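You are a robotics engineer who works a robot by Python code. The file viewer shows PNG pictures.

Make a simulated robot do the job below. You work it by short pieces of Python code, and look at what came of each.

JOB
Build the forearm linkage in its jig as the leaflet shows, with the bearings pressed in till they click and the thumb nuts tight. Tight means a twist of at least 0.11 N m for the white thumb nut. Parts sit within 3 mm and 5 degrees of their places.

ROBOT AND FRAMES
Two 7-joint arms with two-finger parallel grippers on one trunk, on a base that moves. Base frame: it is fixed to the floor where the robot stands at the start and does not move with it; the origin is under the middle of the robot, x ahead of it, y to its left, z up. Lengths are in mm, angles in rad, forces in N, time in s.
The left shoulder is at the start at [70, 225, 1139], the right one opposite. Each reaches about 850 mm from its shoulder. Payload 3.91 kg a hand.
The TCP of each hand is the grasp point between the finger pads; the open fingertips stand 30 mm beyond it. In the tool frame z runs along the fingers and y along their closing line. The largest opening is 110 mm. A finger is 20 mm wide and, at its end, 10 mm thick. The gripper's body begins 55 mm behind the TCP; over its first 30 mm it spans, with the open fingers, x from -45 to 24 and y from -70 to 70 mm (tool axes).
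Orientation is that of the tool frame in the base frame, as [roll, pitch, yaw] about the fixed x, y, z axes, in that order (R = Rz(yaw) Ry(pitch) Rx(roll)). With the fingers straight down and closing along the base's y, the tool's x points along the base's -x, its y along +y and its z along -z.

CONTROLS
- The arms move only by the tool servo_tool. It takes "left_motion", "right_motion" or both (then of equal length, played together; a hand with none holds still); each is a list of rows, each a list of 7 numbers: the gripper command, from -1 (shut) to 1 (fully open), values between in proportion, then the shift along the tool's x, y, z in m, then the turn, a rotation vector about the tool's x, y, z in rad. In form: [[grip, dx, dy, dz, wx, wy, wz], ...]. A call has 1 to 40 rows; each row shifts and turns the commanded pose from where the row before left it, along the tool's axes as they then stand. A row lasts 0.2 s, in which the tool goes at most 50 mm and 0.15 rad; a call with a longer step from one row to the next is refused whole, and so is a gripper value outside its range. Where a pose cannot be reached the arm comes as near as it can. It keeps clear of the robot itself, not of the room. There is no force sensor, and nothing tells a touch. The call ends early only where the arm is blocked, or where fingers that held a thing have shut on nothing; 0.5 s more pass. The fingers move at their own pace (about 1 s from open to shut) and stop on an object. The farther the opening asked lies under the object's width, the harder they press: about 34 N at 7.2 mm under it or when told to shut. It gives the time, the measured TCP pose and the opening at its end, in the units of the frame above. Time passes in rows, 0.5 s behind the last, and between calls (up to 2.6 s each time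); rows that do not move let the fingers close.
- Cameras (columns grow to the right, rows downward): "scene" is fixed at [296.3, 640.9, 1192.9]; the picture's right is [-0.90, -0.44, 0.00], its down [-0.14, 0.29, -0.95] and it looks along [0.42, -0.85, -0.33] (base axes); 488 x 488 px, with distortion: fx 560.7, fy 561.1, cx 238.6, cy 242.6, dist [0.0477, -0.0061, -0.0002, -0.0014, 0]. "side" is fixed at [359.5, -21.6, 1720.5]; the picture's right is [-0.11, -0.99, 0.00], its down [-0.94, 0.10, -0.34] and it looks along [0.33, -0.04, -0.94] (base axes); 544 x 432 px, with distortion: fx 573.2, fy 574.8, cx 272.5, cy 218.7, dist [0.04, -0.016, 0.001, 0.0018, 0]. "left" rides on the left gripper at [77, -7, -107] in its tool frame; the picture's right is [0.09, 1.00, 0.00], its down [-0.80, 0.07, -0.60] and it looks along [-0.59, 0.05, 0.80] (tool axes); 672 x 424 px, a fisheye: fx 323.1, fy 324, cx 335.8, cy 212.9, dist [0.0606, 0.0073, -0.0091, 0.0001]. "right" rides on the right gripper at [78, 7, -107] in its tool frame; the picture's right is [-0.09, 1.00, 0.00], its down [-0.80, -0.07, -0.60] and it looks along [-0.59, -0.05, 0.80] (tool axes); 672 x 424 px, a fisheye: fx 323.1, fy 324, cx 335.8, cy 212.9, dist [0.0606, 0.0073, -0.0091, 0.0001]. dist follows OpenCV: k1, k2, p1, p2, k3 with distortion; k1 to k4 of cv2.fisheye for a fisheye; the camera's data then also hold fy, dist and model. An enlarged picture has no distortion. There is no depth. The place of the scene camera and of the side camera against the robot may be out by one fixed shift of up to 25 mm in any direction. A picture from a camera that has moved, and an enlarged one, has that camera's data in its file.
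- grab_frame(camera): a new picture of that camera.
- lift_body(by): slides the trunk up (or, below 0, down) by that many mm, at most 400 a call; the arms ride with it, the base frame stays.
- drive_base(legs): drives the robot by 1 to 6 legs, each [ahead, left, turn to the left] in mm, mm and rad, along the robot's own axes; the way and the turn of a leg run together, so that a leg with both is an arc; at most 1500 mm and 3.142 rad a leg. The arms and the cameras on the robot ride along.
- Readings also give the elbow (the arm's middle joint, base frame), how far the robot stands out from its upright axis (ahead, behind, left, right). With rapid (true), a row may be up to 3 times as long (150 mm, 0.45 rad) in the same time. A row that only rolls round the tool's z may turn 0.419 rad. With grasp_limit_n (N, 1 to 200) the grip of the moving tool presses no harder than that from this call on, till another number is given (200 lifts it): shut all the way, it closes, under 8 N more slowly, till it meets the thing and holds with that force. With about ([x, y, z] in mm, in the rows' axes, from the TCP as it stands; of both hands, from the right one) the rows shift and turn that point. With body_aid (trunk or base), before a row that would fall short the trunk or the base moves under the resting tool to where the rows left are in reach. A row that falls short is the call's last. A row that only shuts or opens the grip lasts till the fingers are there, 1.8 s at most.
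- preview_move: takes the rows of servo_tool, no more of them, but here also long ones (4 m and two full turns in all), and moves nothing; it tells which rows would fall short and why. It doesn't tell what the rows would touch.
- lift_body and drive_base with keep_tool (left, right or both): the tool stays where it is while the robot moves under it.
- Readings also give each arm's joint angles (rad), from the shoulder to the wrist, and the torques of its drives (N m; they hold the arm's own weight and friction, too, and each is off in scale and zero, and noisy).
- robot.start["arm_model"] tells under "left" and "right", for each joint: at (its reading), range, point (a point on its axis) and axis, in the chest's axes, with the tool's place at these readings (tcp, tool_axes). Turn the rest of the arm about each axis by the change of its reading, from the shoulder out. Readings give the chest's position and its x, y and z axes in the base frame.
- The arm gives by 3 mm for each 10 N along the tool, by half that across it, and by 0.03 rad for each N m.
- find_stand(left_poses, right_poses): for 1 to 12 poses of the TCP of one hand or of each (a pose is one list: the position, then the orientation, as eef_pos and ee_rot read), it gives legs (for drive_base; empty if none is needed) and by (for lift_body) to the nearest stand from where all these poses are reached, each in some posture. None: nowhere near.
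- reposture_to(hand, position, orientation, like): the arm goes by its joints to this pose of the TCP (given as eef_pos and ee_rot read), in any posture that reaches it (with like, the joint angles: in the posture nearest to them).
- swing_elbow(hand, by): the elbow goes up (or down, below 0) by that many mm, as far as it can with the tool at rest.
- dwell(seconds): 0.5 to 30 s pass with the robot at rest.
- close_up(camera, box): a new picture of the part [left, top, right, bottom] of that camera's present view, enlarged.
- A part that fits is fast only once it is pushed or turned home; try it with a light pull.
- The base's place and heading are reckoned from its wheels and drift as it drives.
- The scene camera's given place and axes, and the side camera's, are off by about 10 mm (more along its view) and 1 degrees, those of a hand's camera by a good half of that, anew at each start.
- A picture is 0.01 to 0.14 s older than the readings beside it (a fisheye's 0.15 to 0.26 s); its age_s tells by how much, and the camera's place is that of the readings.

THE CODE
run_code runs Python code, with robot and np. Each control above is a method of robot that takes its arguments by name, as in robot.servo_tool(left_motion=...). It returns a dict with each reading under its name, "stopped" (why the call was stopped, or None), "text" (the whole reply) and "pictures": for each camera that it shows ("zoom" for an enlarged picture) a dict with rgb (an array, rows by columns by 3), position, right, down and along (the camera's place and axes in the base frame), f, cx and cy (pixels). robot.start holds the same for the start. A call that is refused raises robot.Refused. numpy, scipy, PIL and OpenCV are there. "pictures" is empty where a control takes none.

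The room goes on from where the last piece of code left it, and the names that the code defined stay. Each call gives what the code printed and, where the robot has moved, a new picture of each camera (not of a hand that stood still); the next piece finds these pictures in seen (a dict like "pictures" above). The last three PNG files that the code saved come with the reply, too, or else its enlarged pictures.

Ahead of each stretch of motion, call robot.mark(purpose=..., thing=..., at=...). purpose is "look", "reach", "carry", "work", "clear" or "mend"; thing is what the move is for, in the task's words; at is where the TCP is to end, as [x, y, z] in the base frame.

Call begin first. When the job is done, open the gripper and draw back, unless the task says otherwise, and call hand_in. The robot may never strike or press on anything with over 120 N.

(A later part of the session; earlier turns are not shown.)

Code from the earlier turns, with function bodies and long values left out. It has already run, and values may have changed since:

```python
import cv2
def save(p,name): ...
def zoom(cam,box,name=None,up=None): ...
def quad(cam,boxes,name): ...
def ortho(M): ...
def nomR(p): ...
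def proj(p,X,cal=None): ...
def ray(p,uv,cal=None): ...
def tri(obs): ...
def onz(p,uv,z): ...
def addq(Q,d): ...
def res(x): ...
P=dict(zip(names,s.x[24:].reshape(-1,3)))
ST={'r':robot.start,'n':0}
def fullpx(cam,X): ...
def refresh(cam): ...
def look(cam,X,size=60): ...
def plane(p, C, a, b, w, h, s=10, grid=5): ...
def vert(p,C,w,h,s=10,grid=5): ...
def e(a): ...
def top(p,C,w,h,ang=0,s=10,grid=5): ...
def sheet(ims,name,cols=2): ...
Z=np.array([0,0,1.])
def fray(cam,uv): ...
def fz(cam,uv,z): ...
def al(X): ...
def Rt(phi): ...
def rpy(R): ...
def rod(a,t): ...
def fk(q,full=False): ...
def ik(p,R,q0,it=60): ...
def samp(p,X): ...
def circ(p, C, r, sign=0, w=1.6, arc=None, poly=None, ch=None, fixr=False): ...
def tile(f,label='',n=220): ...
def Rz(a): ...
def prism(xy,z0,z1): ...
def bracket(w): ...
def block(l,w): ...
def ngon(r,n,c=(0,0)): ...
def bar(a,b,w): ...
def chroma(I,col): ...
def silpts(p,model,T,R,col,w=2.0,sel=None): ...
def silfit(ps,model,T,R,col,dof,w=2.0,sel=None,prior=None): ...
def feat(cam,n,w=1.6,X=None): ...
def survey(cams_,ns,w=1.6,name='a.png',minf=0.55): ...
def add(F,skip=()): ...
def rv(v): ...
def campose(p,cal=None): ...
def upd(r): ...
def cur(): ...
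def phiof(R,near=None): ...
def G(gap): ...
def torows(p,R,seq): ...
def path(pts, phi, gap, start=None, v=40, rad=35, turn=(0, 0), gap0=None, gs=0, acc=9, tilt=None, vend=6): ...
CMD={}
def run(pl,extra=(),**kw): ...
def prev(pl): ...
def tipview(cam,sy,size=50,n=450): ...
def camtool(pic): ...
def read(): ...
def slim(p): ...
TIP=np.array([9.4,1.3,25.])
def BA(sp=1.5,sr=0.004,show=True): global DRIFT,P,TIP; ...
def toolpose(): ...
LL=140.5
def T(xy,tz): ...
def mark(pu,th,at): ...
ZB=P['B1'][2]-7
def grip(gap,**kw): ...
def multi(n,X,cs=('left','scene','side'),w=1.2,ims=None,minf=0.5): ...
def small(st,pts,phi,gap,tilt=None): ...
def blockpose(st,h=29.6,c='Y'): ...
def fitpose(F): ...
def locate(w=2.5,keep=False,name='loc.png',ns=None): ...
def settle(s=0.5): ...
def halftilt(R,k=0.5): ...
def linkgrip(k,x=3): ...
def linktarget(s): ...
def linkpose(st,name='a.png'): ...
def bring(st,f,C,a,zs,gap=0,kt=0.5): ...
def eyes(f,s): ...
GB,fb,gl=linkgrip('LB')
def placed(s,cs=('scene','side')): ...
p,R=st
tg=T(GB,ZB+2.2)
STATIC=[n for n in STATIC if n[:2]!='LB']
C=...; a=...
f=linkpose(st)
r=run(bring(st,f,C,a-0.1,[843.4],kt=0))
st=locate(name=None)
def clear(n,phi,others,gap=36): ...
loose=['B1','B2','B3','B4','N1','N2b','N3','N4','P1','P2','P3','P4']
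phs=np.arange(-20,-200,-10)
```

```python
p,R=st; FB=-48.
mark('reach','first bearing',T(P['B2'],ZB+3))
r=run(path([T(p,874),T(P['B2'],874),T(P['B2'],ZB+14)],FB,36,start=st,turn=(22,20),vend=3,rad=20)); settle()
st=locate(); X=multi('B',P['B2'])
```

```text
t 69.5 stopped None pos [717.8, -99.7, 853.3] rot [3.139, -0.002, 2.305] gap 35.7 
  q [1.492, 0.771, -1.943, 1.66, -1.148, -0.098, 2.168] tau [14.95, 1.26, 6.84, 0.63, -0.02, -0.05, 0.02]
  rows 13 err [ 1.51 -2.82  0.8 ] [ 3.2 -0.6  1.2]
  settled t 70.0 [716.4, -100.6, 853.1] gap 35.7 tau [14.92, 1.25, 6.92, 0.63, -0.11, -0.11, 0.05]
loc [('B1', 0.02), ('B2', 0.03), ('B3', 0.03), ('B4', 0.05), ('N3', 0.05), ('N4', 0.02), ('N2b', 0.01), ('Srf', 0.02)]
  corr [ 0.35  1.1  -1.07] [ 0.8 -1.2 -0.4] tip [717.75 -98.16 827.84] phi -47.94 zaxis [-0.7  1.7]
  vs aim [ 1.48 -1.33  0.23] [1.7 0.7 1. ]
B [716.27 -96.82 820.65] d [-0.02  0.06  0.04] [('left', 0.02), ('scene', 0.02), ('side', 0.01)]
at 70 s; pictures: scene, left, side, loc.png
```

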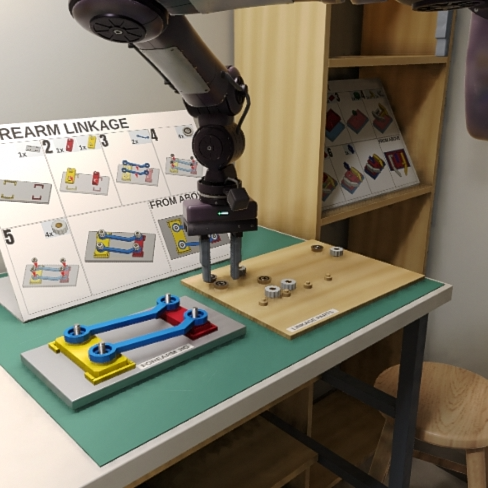

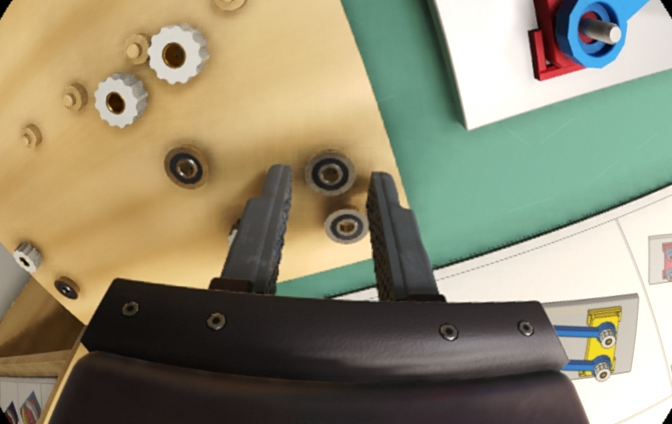

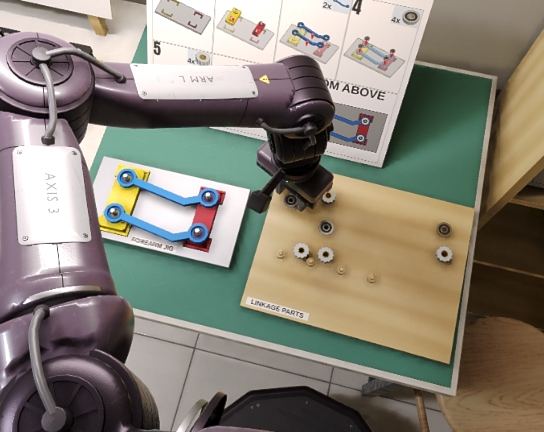

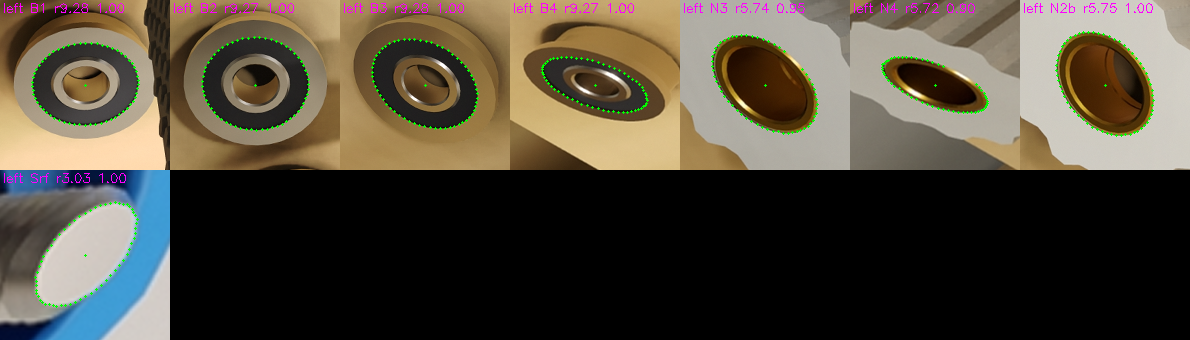

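```python
add(ST['F'],skip=['Syf','Syn','Srn','Srf','N2b'])
def held(st,n='B',h=4.2,name='a.png',w=1.6):
    p,R=st; ims=[]; X=multi(n,p+R[:,2]*(TIP[2]-h),cs=('left','scene'),w=w,ims=ims)
    if X is not None: print('  in tool',(R.T@(X-p)-[0,0,TIP[2]]).round(2))
    q=p+R[:,2]*TIP[2]
    sheet([cv2.resize(look('left',q,55)['rgb'],(488,488),interpolation=cv2.INTER_AREA),look('scene',q,70)['rgb']],name)
    return X
p,R=st; tg=T(X,ZB+2.8)
r=run(small(st,[tg+Z*7,tg+Z*2.5,tg],FB,36,halftilt(R)))
r=grip(0); STATIC.remove('B2')
if 22<r['left_finger_gap']<26:
    g=P['Srf']; mark('carry','first bearing',T(g,844))
    r=run(path([T(X,872),T(g,872),T(g,861)],FB,0,start=(CMD['p'],CMD['R']),vend=3,rad=25)); settle()
    st=locate(); X=held(st); print(X-g)
```

```text
t 70.8 stopped None pos [717.1, -98.7, 843.2] rot [3.139, -0.002, 2.305] gap 35.7 
  q [1.468, 0.764, -1.948, 1.644, -1.127, -0.11, 2.157] tau [14.5, 0.97, 6.55, 0.44, 0.08, -0.04, -0.03]
  rows 3 err [ 0.83 -1.88  1.9 ] [ 2.4 -0.9  1.2]
t 72.2 stopped None pos [716.9, -98.5, 843.6] rot [3.141, -0.002, 2.305] gap 23.9 
  q [1.468, 0.766, -1.948, 1.644, -1.127, -0.108, 2.157] tau [15.03, 1.31, 6.9, 0.39, -0.05, 0.04, 0.0]
t 74.5 stopped None pos [728.7, 36.3, 886.9] rot [-3.14, -0.002, 2.306] gap 23.9 
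  q [1.587, 1.232, -1.97, 1.888, -1.201, -0.112, 1.922] tau [10.71, 0.63, 6.65, 0.92, 0.02, -0.08, -0.03]
  rows 9 err [ 0.37 -1.7   1.01] [0.4 2.5 2.2]
  settled t 75.0 [727.2, 39.1, 885.9] gap 23.9 tau [10.36, -0.53, 6.8, 0.35, -0.07, 0.01, 0.05]
loc [('B1', 0.1), ('B3', 0.03), ('B4', 0.07), ('N3', 0.05), ('N4', 0.15), ('Tb1', 0.04), ('Tb2', 0.01), ('Syf', 0.03), ('N2b', 0.03), ('Srn', 0.03)]
  corr [ 0.01  1.9  -0.22] [-0.5 -0.9  0.1] tip [727.63  40.45 860.98] phi -47.97 zaxis [-3.5 -1. ]
  vs aim [-0.62  2.48 -0.02] [-1.   3.5  0.6]
B [728.    40.09 864.88] d [ 0.36 -0.36 -0.31] [('left', 0.09), ('scene', 0.09)]
  in tool [-0.51  0.03 -3.89]
[-0.332  2.093 12.014]
at 75 s; pictures: scene, left, side, loc.png, a.png
```

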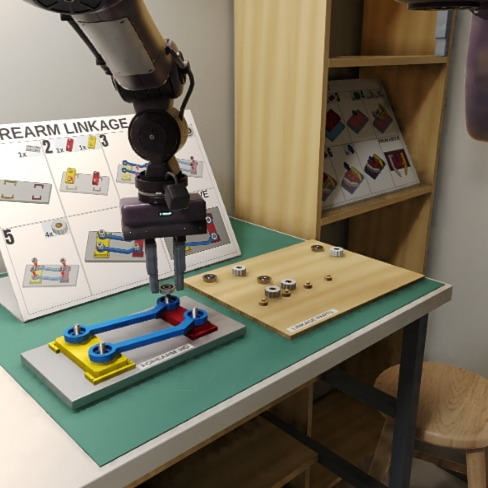

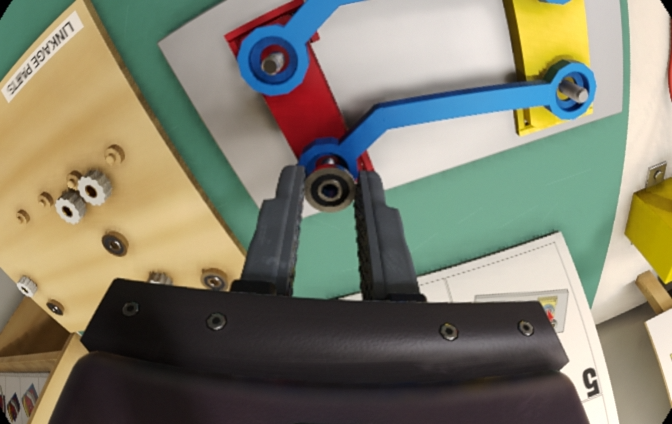

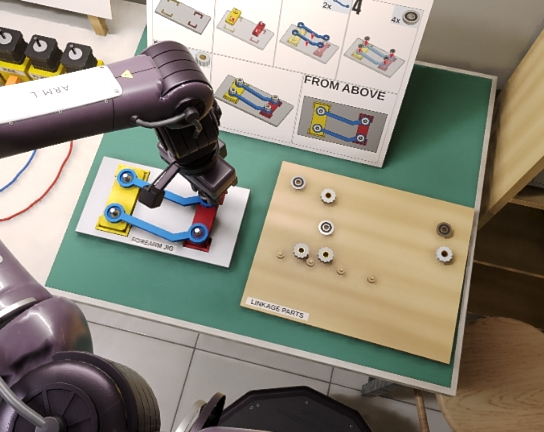

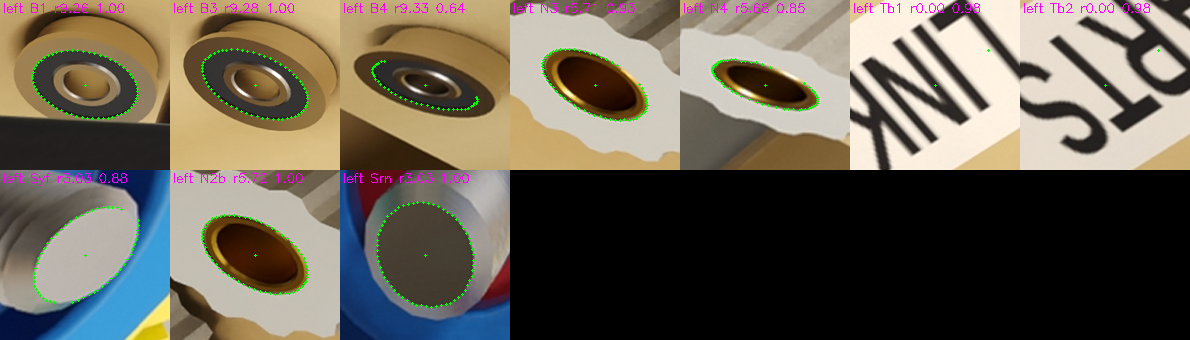

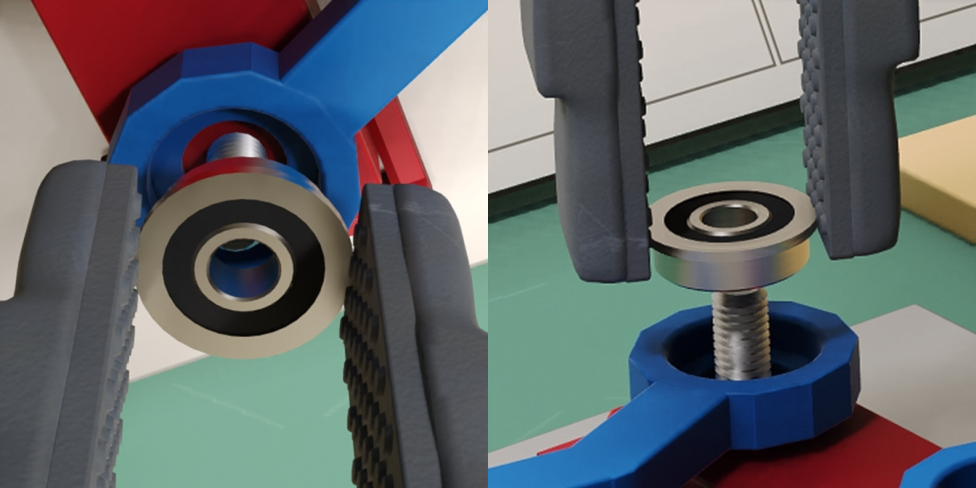

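```python
def shift(st,ds,gap=0,dphi=0,k=1):
    p,R=st; return small(st,[p+np.array(d,float) for d in ds],phiof(R)+dphi,gap,halftilt(R,k))
d=g-X; d[2]+=7+1.0
r=run(shift(st,[d*[1,1,.5],d],k=0.6)); settle()
st=locate(name=None); X=held(st,h=3.9); print(X-g)
if np.linalg.norm((X-g)[:2])<0.8:
    d=g-X; r=run(shift(st,[[d[0],d[1],z-X[2]] for z in(859.5,857.5,855,852.5,851)])); settle()
    st=locate(name=None); X=held(st,h=3.9,name='b.png'); print(X-g)
```

```text
t 75.8 stopped None pos [728.6, 34.9, 882.8] rot [-3.14, -0.001, 2.306] gap 23.9 
  q [1.609, 1.215, -2.014, 1.878, -1.173, -0.108, 1.925] tau [10.42, -0.69, 6.55, 0.2, 0.01, 0.04, 0.07]
  rows 2 err [ 0.55 -3.48  0.94] [ 0.3 -0.2  1.6]
  settled t 76.3 [728.6, 34.9, 882.7] gap 23.9 tau [10.69, -0.07, 6.75, 0.49, -0.05, -0.03, 0.03]
loc [('B1', 0.08), ('B3', 0.09), ('B4', 0.1), ('N3', 0.06), ('N4', 0.07), ('Tb1', 0.05), ('Tb2', 0.04), ('Syf', 0.02), ('N2b', 0.06), ('Srn', 0.04)]
  corr [-0.74  2.09 -1.32] [-0.7 -0.2  0.6] tip [728.75  37.86 857.06] phi -47.95 zaxis [-3.8 -1. ]
  vs aim [ 0.8  -0.5   0.09] [-0.3  1.7  0.2]
B [729.09  37.38 860.79] d [ 0.32 -0.48 -0.17] [('left', 0.02), ('scene', 0.02)]
  in tool [-0.58 -0.08 -3.73]
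[ 0.755 -0.617  7.924]
at 76 s; pictures: scene, left, side, a.png
```

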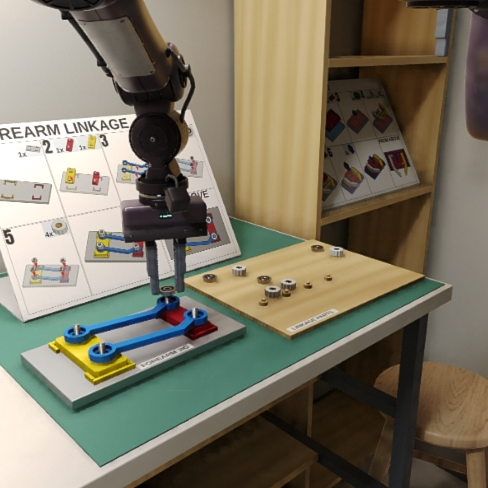

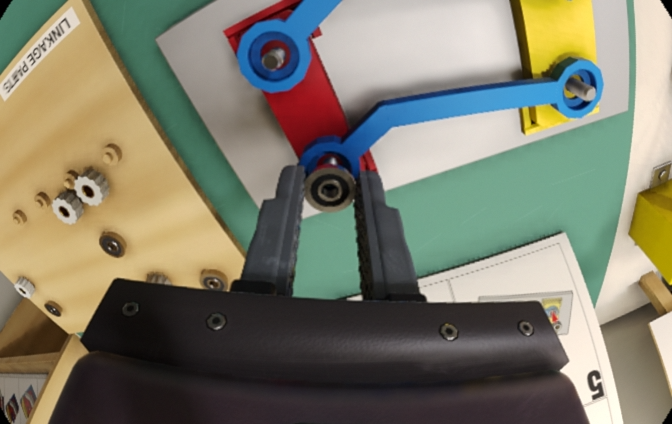

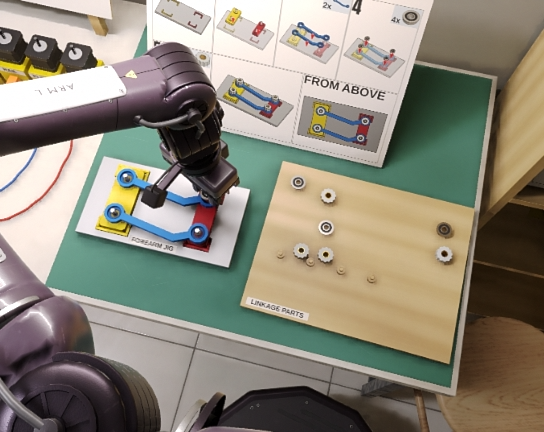

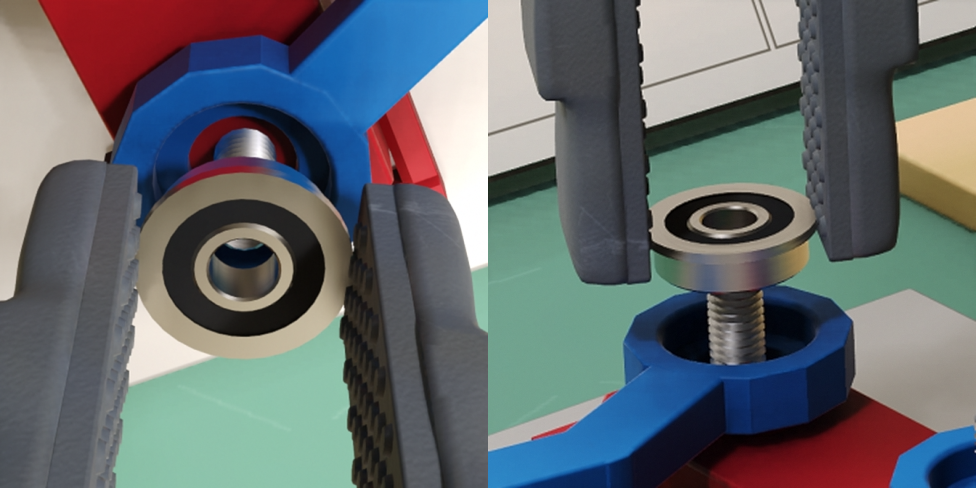

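```python
d=(g-X)*0.85; r=run(shift(st,[[d[0],d[1],z-X[2]] for z in(860,858.5,856,853,851)])); settle()
st=locate(name=None); X=held(st,h=3.8,name='b.png'); print(X-g); multi('S',g)
```

```text
t 77.6 stopped None pos [728.9, 36.2, 872.2] rot [-3.14, -0.001, 2.306] gap 23.9 
  q [1.585, 1.208, -2.019, 1.864, -1.147, -0.119, 1.916] tau [10.4, 0.58, 6.64, 0.83, 0.07, -0.06, 0.01]
  rows 5 err [ 0.7  -2.21  0.04] [ 0.6 -1.9  1.3]
  settled t 78.1 [728.8, 36.2, 872.3] gap 23.9 tau [10.61, 0.05, 6.52, 0.65, -0.04, 0.0, 0.04]
loc [('B3', 0.04), ('B4', 0.1), ('N3', 0.03), ('N4', 0.01), ('Tb1', 0.06), ('Syf', 0.02), ('N2b', 0.04), ('Srn', 0.04), ('Srf', 0.11)]
  corr [-0.5   2.38 -0.36] [ 0.7  0.1 -0.9] tip [728.04  38.79 847.03] phi -47.96 zaxis [-3.3 -0.7]
  vs aim [-0.08  0.39 -0.24] [ 0.3 -0.5 -0.1]
B [728.4   38.28 850.7 ] d [ 0.35 -0.51 -0.13] [('left', 0.02), ('scene', 0.02)]
  in tool [-0.61 -0.08 -3.67]
[ 0.068  0.279 -2.167]
S [728.33  38.11 852.89] d [0.   0.11 0.02] [('left', 0.02), ('scene', 0.02)]
at 78 s; pictures: scene, left, side, b.png
```

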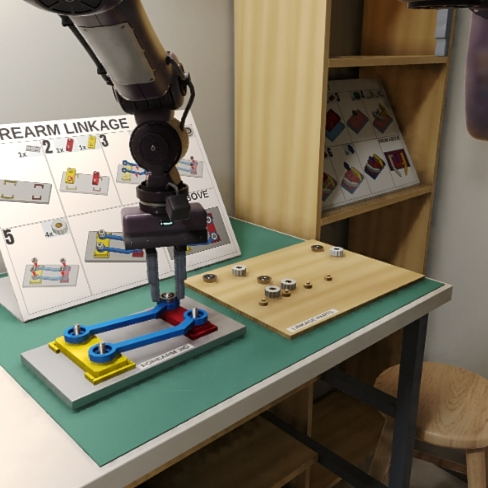

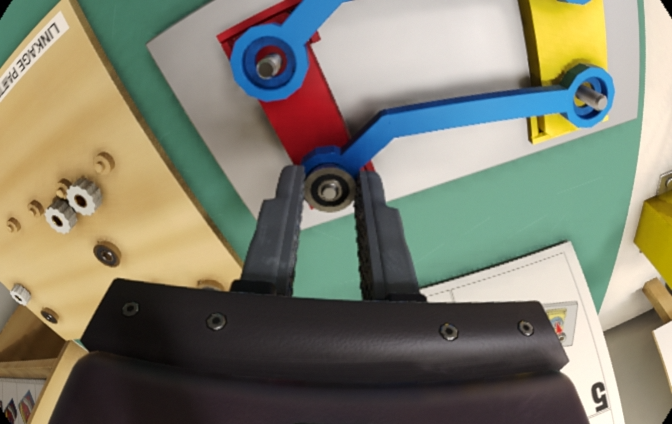

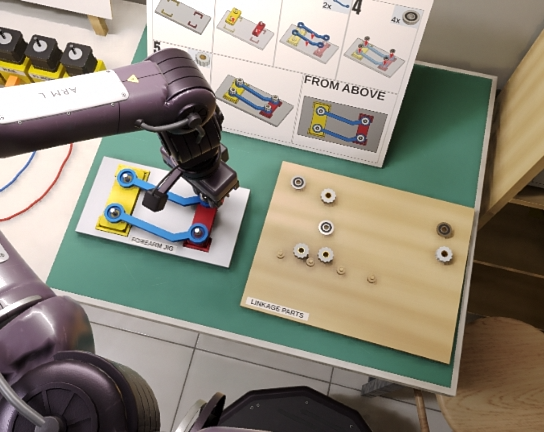

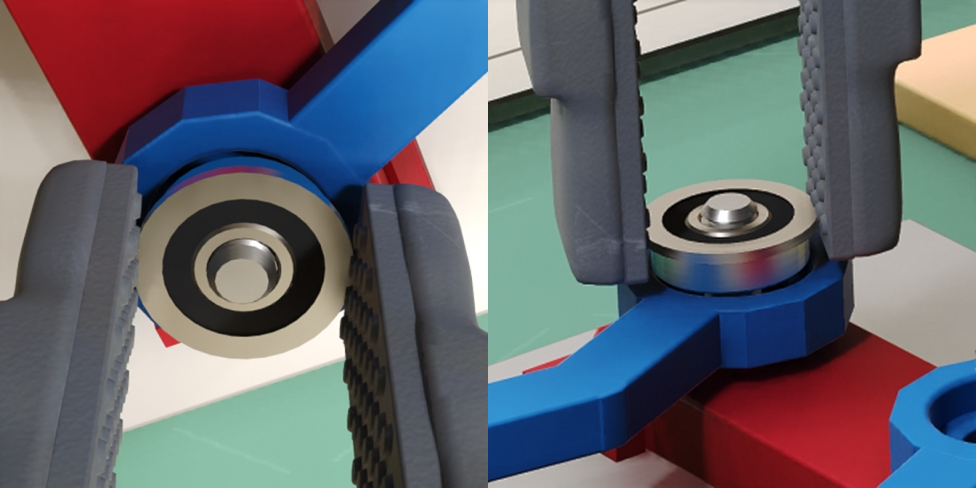

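```python
r=run(shift(st,[[-0.15,-0.2,-1.5],[-0.15,-0.2,-3.0]])); settle()
st=locate(name=None); X=held(st,h=3.8,name='b.png'); print(X-g); multi('S',g)
```

```text
t 78.8 stopped None pos [727.4, 36.2, 870.6] rot [-3.14, -0.001, 2.306] gap 23.9 
  q [1.578, 1.203, -2.021, 1.859, -1.14, -0.12, 1.916] tau [10.09, 0.61, 6.05, 0.77, -0.03, -0.07, -0.01]
  rows 2 err [-0.57 -2.4   1.68] [ 0.3 -1.4  1.5]
  settled t 79.3 [727.3, 36.3, 870.6] gap 23.9 tau [10.39, 0.83, 6.09, 0.63, -0.19, 0.07, 0.03]
loc [('B3', 0.08), ('B4', 0.09), ('N3', 0.06), ('N4', 0.06), ('Tb1', 0.03), ('Syf', 0.02), ('N2b', 0.02), ('Srn', 0.02), ('Srf', 0.04)]
  corr [-0.51  1.33 -1.32] [-1.6 -1.9 -1.4] tip [728.25  38.41 844.14] phi -47.99 zaxis [-2.2 -0.6]
  vs aim [ 0.33 -0.18  0.11] [ 0.  -1.1 -0.4]
B [728.66  37.88 847.73] d [ 0.41 -0.54 -0.21] [('left', 0.0), ('scene', 0.0)]
  in tool [-0.67 -0.06 -3.59]
[ 0.33  -0.122 -5.134]
S [728.39  37.98 852.84] d [ 0.06 -0.02 -0.02] [('left', 0.01), ('scene', 0.01)]
at 79 s; pictures: scene, side, b.png
```

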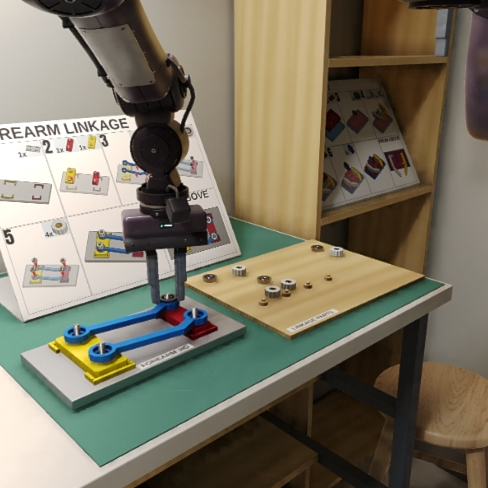

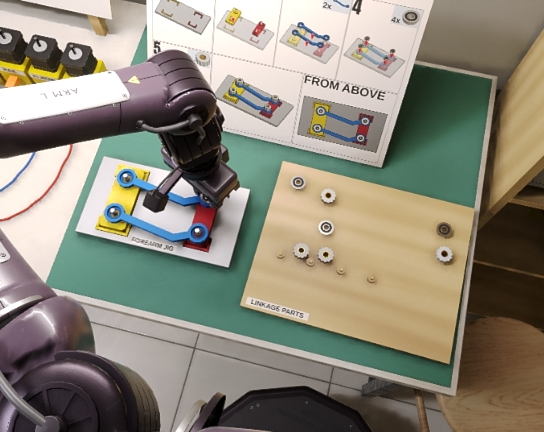

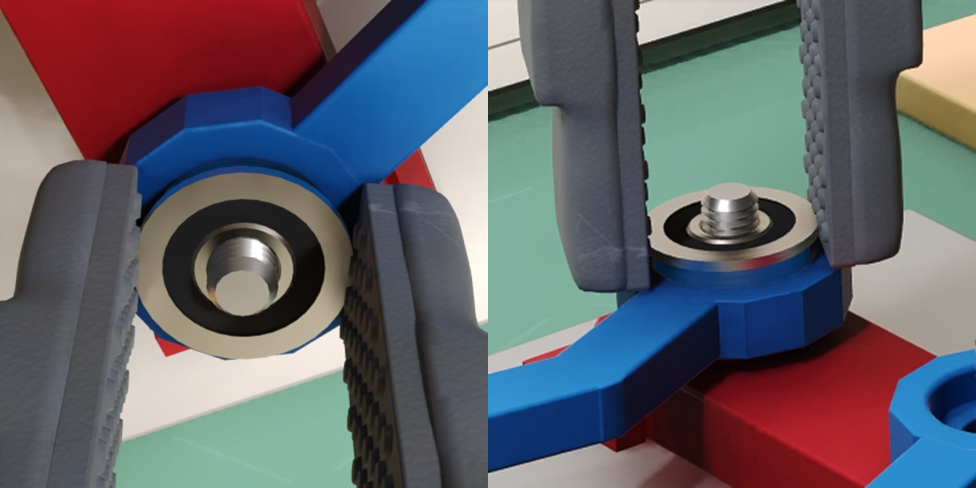

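```python
mark('work','first bearing',T(g,845.1))
grip(30)
p,R=st
r=run(small(st,[T(g,850.5)],phiof(R),30,halftilt(R,1))); grip(14); settle()
st=locate(name=None)
def btop(g,z0,name='a.png'):
    # height of a bearing on stud g, from left and scene
    out=[];ims=[]
    for c in('left','scene'):
        v=look(c,[g[0],g[1],z0],50 if c=='left' else 70); best=None
        for z in np.arange(844,849.1,1.0):
            f=circ(v,[g[0],g[1],z],9.27,1,1.2,fixr=True)
            if f and(best is None or f['frac']>best['frac']): best=f
        ims.append(cv2.resize(v['rgb'],(488,488),interpolation=cv2.INTER_AREA))
        if best:
            o,d=ray(v,best['uv']); t=(g[:2]-o[:2])@d[:2]/(d[:2]@d[:2]); out.append(best); print(c,'bearing top z %.2f'%(o+t*d)[2],'frac %.2f'%best['frac'])
    if len(out)==2: print('  tri',tri([(f['p'],f['uv']) for f in out])-np.r_[g[:2],0])
    ims.append(vert(v,[g[0],g[1],843.6],40,30,16,2))
    sheet(ims,name,3)
btop(g,846)
```

```text
t 80.1 stopped None pos [726.4, 35.8, 868.8] rot [-3.14, -0.002, 2.306] gap 32.1 
  q [1.574, 1.201, -2.021, 1.857, -1.138, -0.12, 1.918] tau [10.73, 0.57, 6.63, 0.75, 0.05, -0.03, 0.03]
t 80.7 stopped None pos [727.8, 35.6, 876.0] rot [-3.14, -0.002, 2.306] gap 32.1 
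  q [1.587, 1.208, -2.012, 1.869, -1.157, -0.115, 1.922] tau [11.25, 0.31, 6.83, 0.64, -0.04, 0.1, 0.03]
  rows 1 err [-0.53 -2.4   0.61] [1.1 0.3 1.9]
t 81.6 stopped None pos [727.6, 35.5, 876.4] rot [3.139, 0.0, 2.305] gap 23.1 
  q [1.587, 1.208, -2.011, 1.873, -1.161, -0.122, 1.929] tau [11.06, 0.6, 6.47, 0.59, -0.02, 0.03, 0.01]
  settled t 82.1 [727.6, 35.6, 876.4] gap 22.9 tau [10.8, 0.29, 6.61, 0.46, -0.03, 0.01, 0.02]
loc [('B3', 0.01), ('B4', 0.06), ('N3', 0.05), ('N4', 0.07), ('Tb1', 0.05), ('Syf', 0.02), ('N2b', 0.02), ('Srn', 0.26), ('Srf', 0.44)]
  corr [-1.16  1.09 -0.95] [ 0.6 -0.7  0.4] tip [727.65  37.8  850.55] phi -47.88 zaxis [0.5 3.3]
  vs aim [-0.69 -0.29  0.05] [ 3.9 -2.7  1.8]
left bearing top z 850.15 frac 0.60
scene bearing top z 850.67 frac 0.71
  tri [ -0.812  -0.277 850.775]
at 82 s; pictures: scene, left, side, a.png
```

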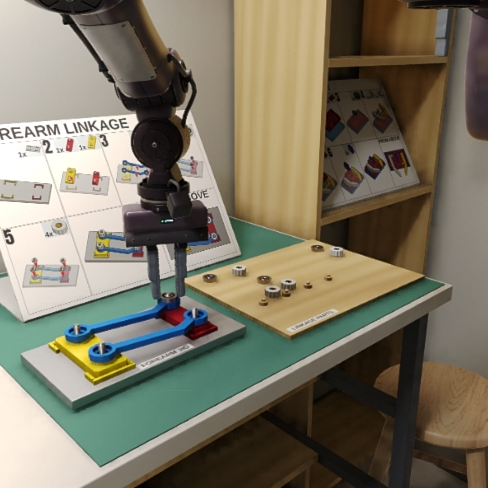

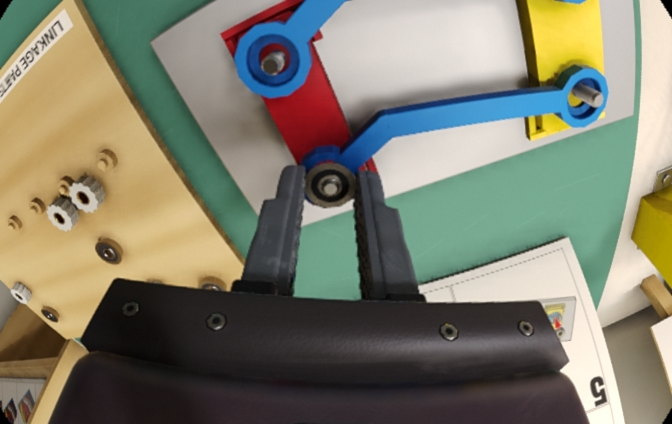

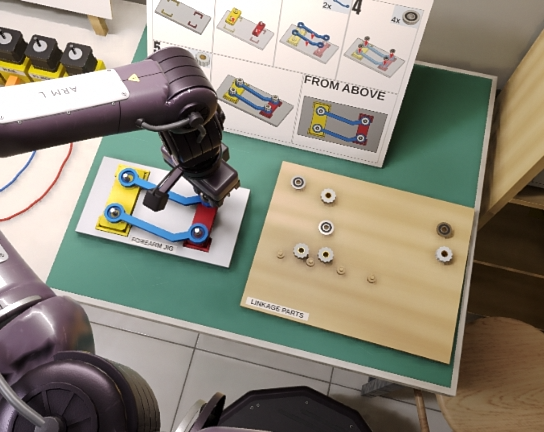

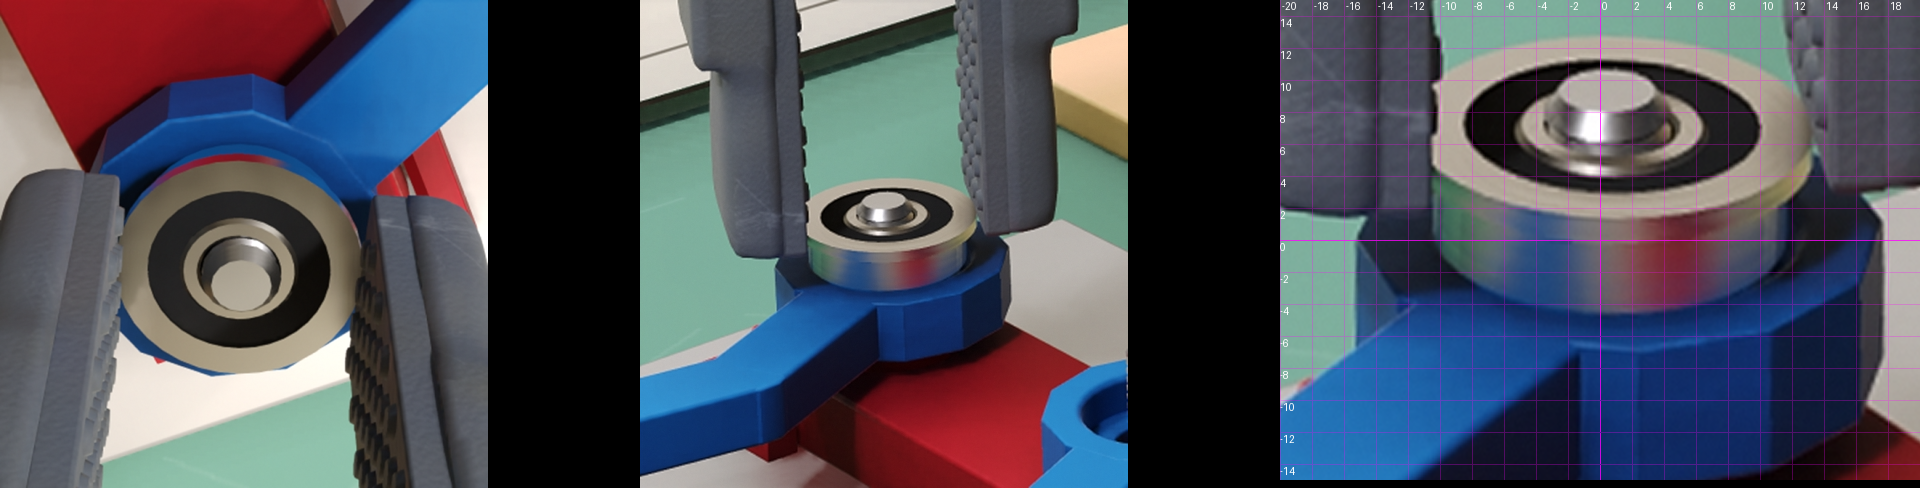

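```python
mark('mend','first bearing',T(g,853))
grip(30); settle()
st=locate(name=None,ns=[n for n in STATIC if n[0]!='S'])
def btop(g,z0,name='a.png'):
    out=[];ims=[];zz=None
    for c in('left','scene'):
        v=look(c,[g[0],g[1],z0],50 if c=='left' else 70); best=None
        for z in np.arange(844,852.1,1.0):
            f=circ(v,[g[0],g[1],z],9.27,1,1.2,fixr=True)
            if f and(best is None or f['frac']>best['frac']): best=f
        ims.append(cv2.resize(v['rgb'],(488,488),interpolation=cv2.INTER_AREA))
        if best:
            o,d=ray(v,best['uv']); t=(g[:2]-o[:2])@d[:2]/(d[:2]@d[:2]); out.append(best); zz=(o+t*d)[2]; print(c,'bearing top z %.2f'%zz,'frac %.2f'%best['frac'])
    if len(out)==2: print('  tri',tri([(f['p'],f['uv']) for f in out])-np.r_[g[:2],0])
    ims[1]=vert(v,[g[0],g[1],843.6],44,34,14,2)
    sheet(ims,name,2); return zz
for n in('Srf','Srn','Syf','Syn'): multi(n,P[n])
btop(g,848); placed('f',('left','scene','side'));
```

```text
t 82.9 stopped None pos [727.7, 35.6, 875.6] rot [-3.14, 0.005, 2.307] gap 30.3 
  q [1.585, 1.211, -2.011, 1.873, -1.154, -0.122, 1.923] tau [10.31, -0.1, 6.67, 0.63, -0.03, -0.02, 0.03]
  settled t 83.4 [727.6, 35.7, 875.6] gap 30.3 tau [10.76, 0.09, 6.58, 0.56, 0.01, -0.01, 0.01]
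loc [('B3', 0.01), ('B4', 0.13), ('N3', 0.05), ('N4', 0.03), ('Tb1', 0.02), ('N2b', 0.02)]
  corr [-0.12  1.48 -1.17] [-0.3 -0.7 -1.2] tip [727.65  37.74 849.82] phi -47.90 zaxis [ 1.1 -1.5]
  vs aim [-0.71 -0.22 -0.68] [-0.8 -3.3  1.5]
Srf [728.13  37.62 852.93] d [-0.2  -0.38  0.06] [('left', 0.01), ('scene', 0.01)]
Srn [669.91  59.85 852.93] d [-0.    0.28 -0.02] [('left', 0.05), ('side', 0.05)]
Syf [777.82 169.06 852.93] d [ 0.16 -0.03  0.03] [('left', 0.04), ('scene', 0.02), ('side', 0.03)]
Syn [719.51 190.92 852.92] d [ 0.1  -0.06  0.05] [('scene', 0.06), ('side', 0.06)]
left bearing top z 849.10 frac 0.53
scene bearing top z 851.04 frac 0.27
  tri [ -1.318   0.845 851.653]
[85, 85, 72, 27, 82, 9] 0.3333132045263614
Syf [ 1.53 -2.16 -9.22]
Srf [ 0.04 -2.06 -9.18]
at 83 s; pictures: scene, left, side, a.png
```

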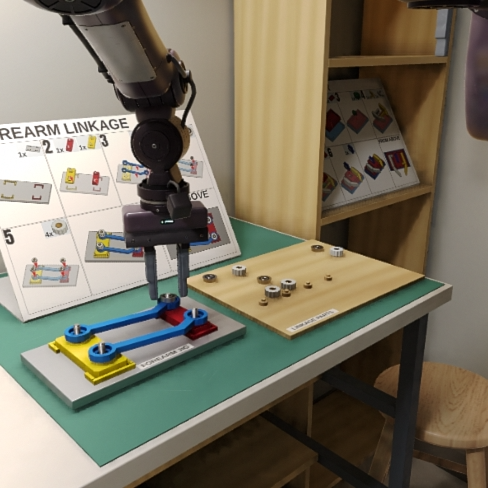

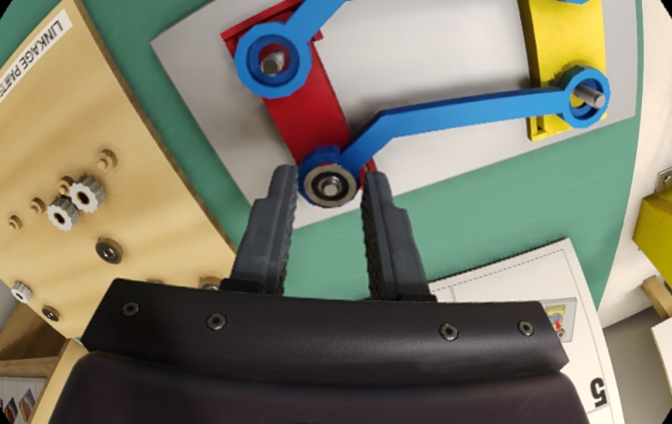

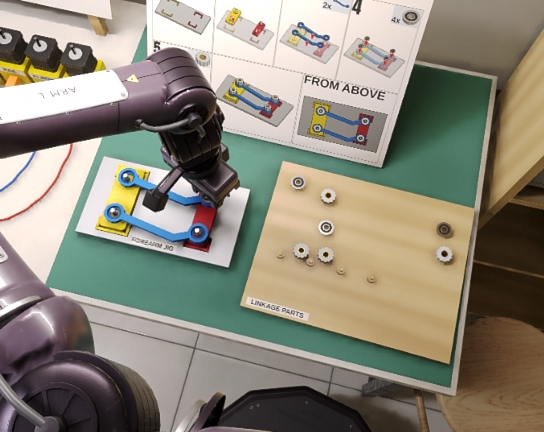

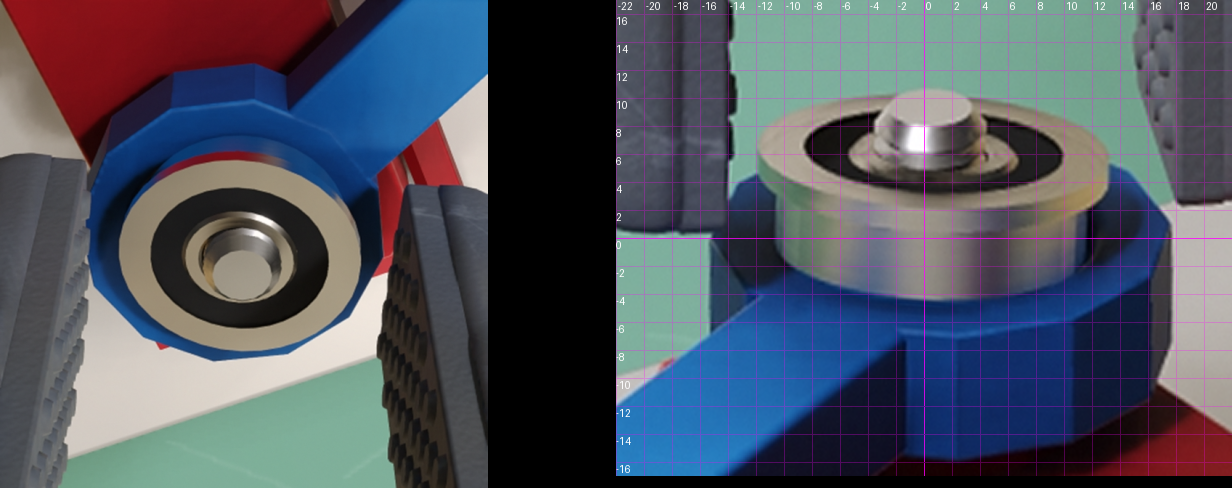

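```python
P['Srf']=np.array([728.13,37.62,852.92]);P['Srn']=np.array([669.91,59.85,852.92]);P['Syf']=np.array([777.8,169.06,852.92]);P['Syn']=np.array([719.5,190.93,852.92])
f=placed('f',('left','scene','side')); E=f['C']+f['R']@[LL/2,0,0]; print(E,f['yaw'])
mark('mend','first blue link',T(g,838))
p,R=st; ph=f['yaw']+45; f0=phiof(R)
seq=[(T(p+(E-p)*min(1,k/3),z),Rt(f0+(ph-f0)*min(1,k/3)),G(42)) for k,z in zip(range(1,8),(849.8,849.8,849,847,843,839.5,838))]
r=run((torows(p,R,seq),seq[-1],ph)); grip(0); settle()
st=locate(name=None); f=placed('f',('left','scene','side')); g=P['Srf']; btop(g,848)
```

```text
[85, 84, 73, 29, 82, 9] 0.34463656185660774
Syf [ 1.38 -2.12 -9.26]
Srf [ 0.29 -1.69 -9.26]
[728.419  35.93  843.656] -111.17958281338656
t 85.3 stopped None pos [728.9, 33.1, 865.5] rot [-3.139, -0.001, 1.985] gap 42.0 
  q [1.562, 1.187, -2.023, 1.843, -1.124, -0.12, 1.595] tau [11.29, 0.73, 6.7, 0.65, -0.02, 0.0, 0.05]
  rows 7 err [ 0.48 -2.83  2.61] [-0.1  2.8 -1.5]
t 86.2 stopped None pos [728.7, 33.0, 865.8] rot [3.139, 0.002, 1.984] gap 31.3 
  q [1.562, 1.187, -2.021, 1.847, -1.127, -0.129, 1.6] tau [10.9, 0.16, 6.61, 0.53, 0.08, 0.06, 0.03]
  settled t 86.7 [728.7, 33.0, 865.8] gap 31.3 tau [10.94, 0.07, 6.63, 0.61, 0.06, 0.06, 0.03]
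loc [('Tb1', 0.04), ('Tb2', 0.01), ('N2b', 0.04), ('Srn', 0.01), ('Srf', 0.05)]
  corr [ 0.68  1.64 -0.01] [ 0.  -0.6 -0.6] tip [728.59  35.68 838.69] phi -66.33 zaxis [0.3 2.5]
  vs aim [ 0.17 -0.32  0.69] [ 2.5 -0.3 -2.7]
[85, 80, 80, 6, 82] 0.5376371377515303
Syf [ 1.78 -2.46 -8.83]
Srf [ 0.35 -1.89 -8.83]
left bearing top z 849.76 frac 0.62
scene bearing top z 850.98 frac 0.32
  tri [ -0.943   0.719 851.46 ]
at 87 s; pictures: scene, left, side, a.png
```

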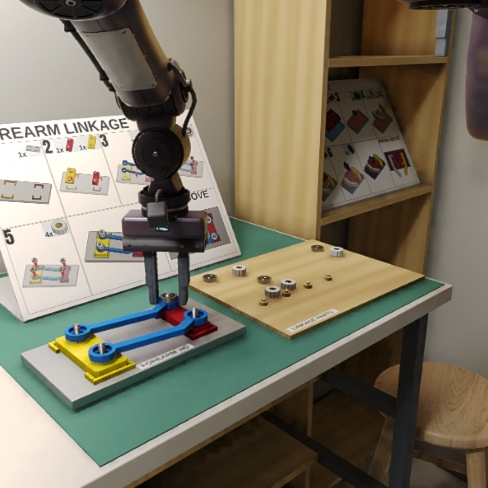

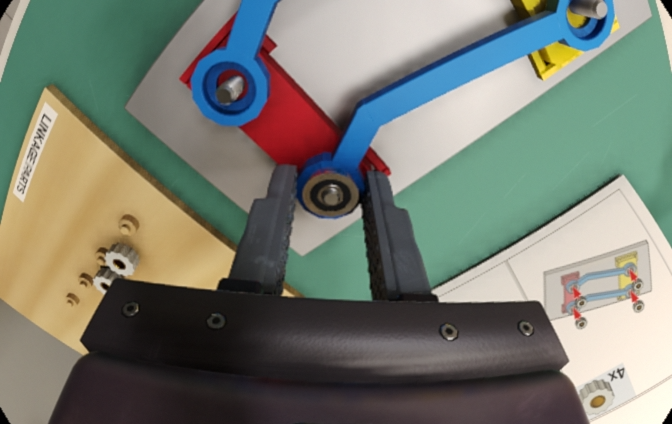

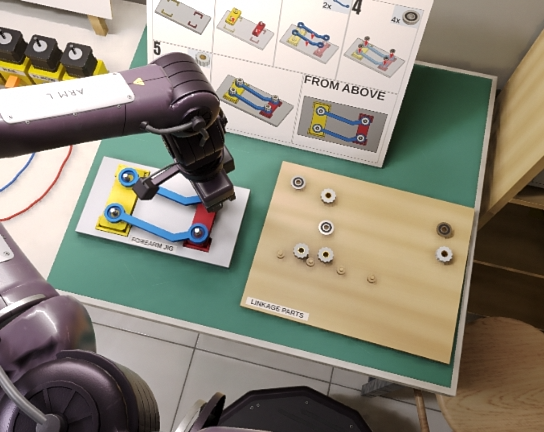

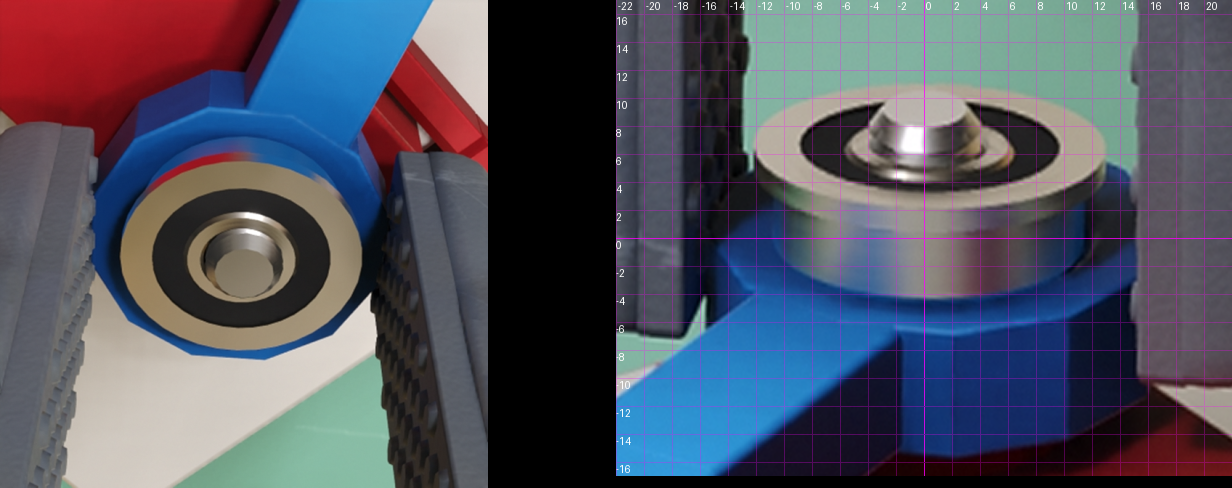

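```python
r=run(shift(st,[[-0.2,1.0,0],[-0.35,2.0,0]],dphi=0.65)); settle()
st=locate(name=None); f=placed('f',('left','scene','side')); btop(g,848); multi('S',g)
```

```text
t 87.3 stopped None pos [728.8, 34.2, 863.2] rot [-3.14, -0.001, 2.0] gap 31.3 
  q [1.56, 1.192, -2.019, 1.845, -1.126, -0.126, 1.607] tau [9.79, 0.57, 6.02, 0.08, -0.17, -0.12, 0.03]
  rows 2 err [ 0.56 -3.41 -0.38] [-2.2  2.2  4.8]
  settled t 87.8 [728.8, 34.2, 863.2] gap 31.3 tau [10.41, 0.5, 5.73, 0.25, -0.19, -0.21, 0.02]
loc [('N3', 0.13), ('Tb1', 0.01), ('Tb2', 0.01), ('Syf', 0.02), ('N2b', 0.04), ('Srn', 0.05), ('Srf', 0.04)]
  corr [ 0.16  2.46 -0.09] [-0.1  1.3  0.2] tip [728.5   36.88 838.64] phi -65.51 zaxis [-2.3  0.5]
  vs aim [ 0.32 -0.74 -0.05] [-2.   2.7  3.1]
[83, 79, 52, 5, 81] 0.2539498730508709
Syf [-0.34 -0.57 -9.18]
Srf [ 0.29 -0.8  -9.18]
left bearing top z 848.58 frac 0.53
scene bearing top z 849.39 frac 0.27
  tri [ -0.361   0.595 849.679]
S [728.2   37.53 852.76] d [ 0.07 -0.09 -0.16] [('left', 0.02), ('scene', 0.02)]
at 88 s; pictures: scene, side, a.png
```

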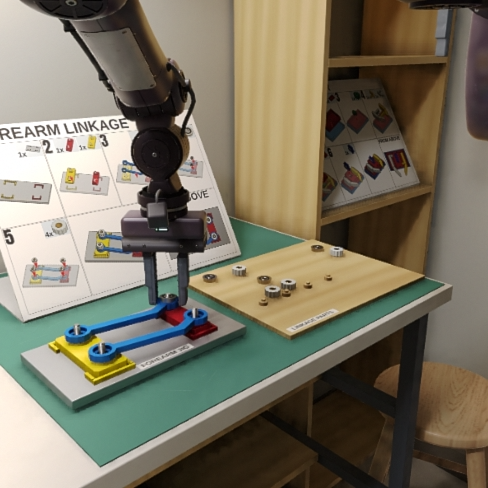

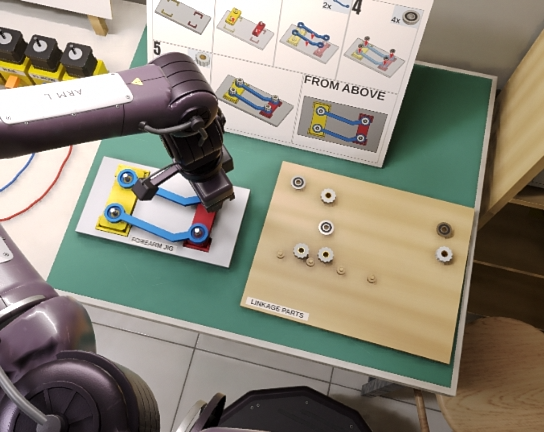

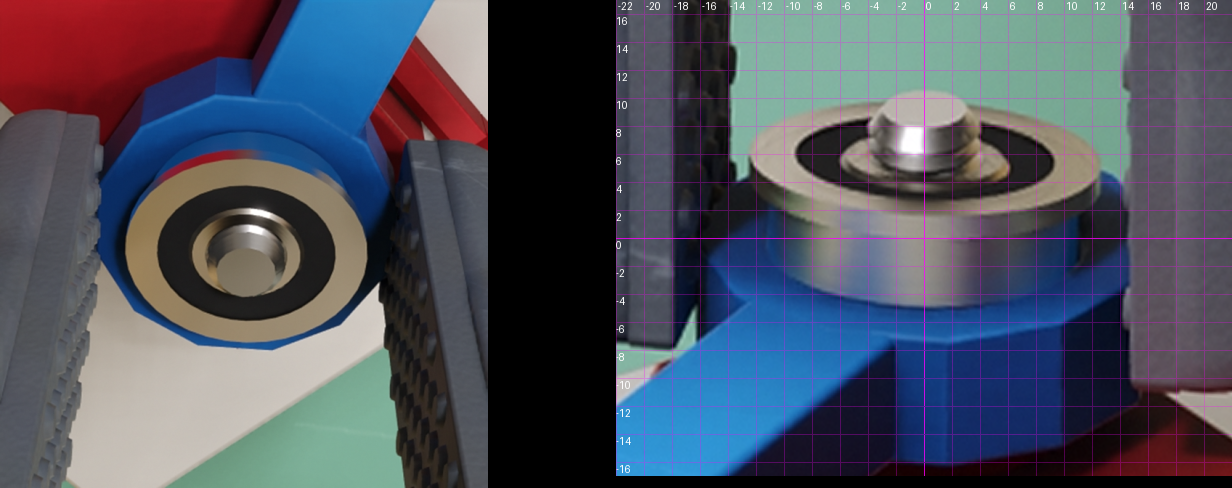

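```python
r=run(shift(st,[[-0.15,0.7,0.15]],dphi=-0.1)); settle()
st=locate(name=None); f=placed('f',('left','scene','side')); btop(g,848); multi('S',g)
```

```text
t 88.7 stopped None pos [727.8, 35.5, 864.2] rot [3.141, -0.001, 1.998] gap 31.3 
  q [1.56, 1.196, -2.021, 1.85, -1.127, -0.129, 1.607] tau [10.6, -0.19, 6.86, 0.26, -0.03, 0.06, 0.07]
  rows 1 err [-0.61 -2.07  0.53] [ 0.7 -2.5  1.5]
  settled t 89.2 [727.9, 35.2, 864.3] gap 31.3 tau [10.72, 0.34, 6.69, 0.52, -0.07, -0.03, 0.03]
loc [('N3', 0.07), ('Tb1', 0.03), ('Tb2', 0.01), ('Syf', 0.02), ('N2b', 0.08), ('Srn', 0.03), ('Srf', 0.04)]
  corr [-0.01  1.79 -1.28] [-0.1 -1.4  0.1] tip [728.01  37.97 838.69] phi -65.53 zaxis [-1.6  1.7]
  vs aim [-0.36  0.36 -0.1 ] [ 1.3 -0.8  1.4]
[81, 76, 51, 6, 82] 0.40530553620902254
Syf [-0.73  0.53 -9.01]
Srf [-0.23  0.36 -9.01]
left bearing top z 846.63 frac 1.00
scene bearing top z 846.48 frac 0.79
  tri [ -0.069  -0.218 846.412]
S [728.22  37.54 852.77] d [ 0.09 -0.08 -0.15] [('left', 0.0), ('scene', 0.0)]
at 89 s; pictures: scene, side, a.png
```

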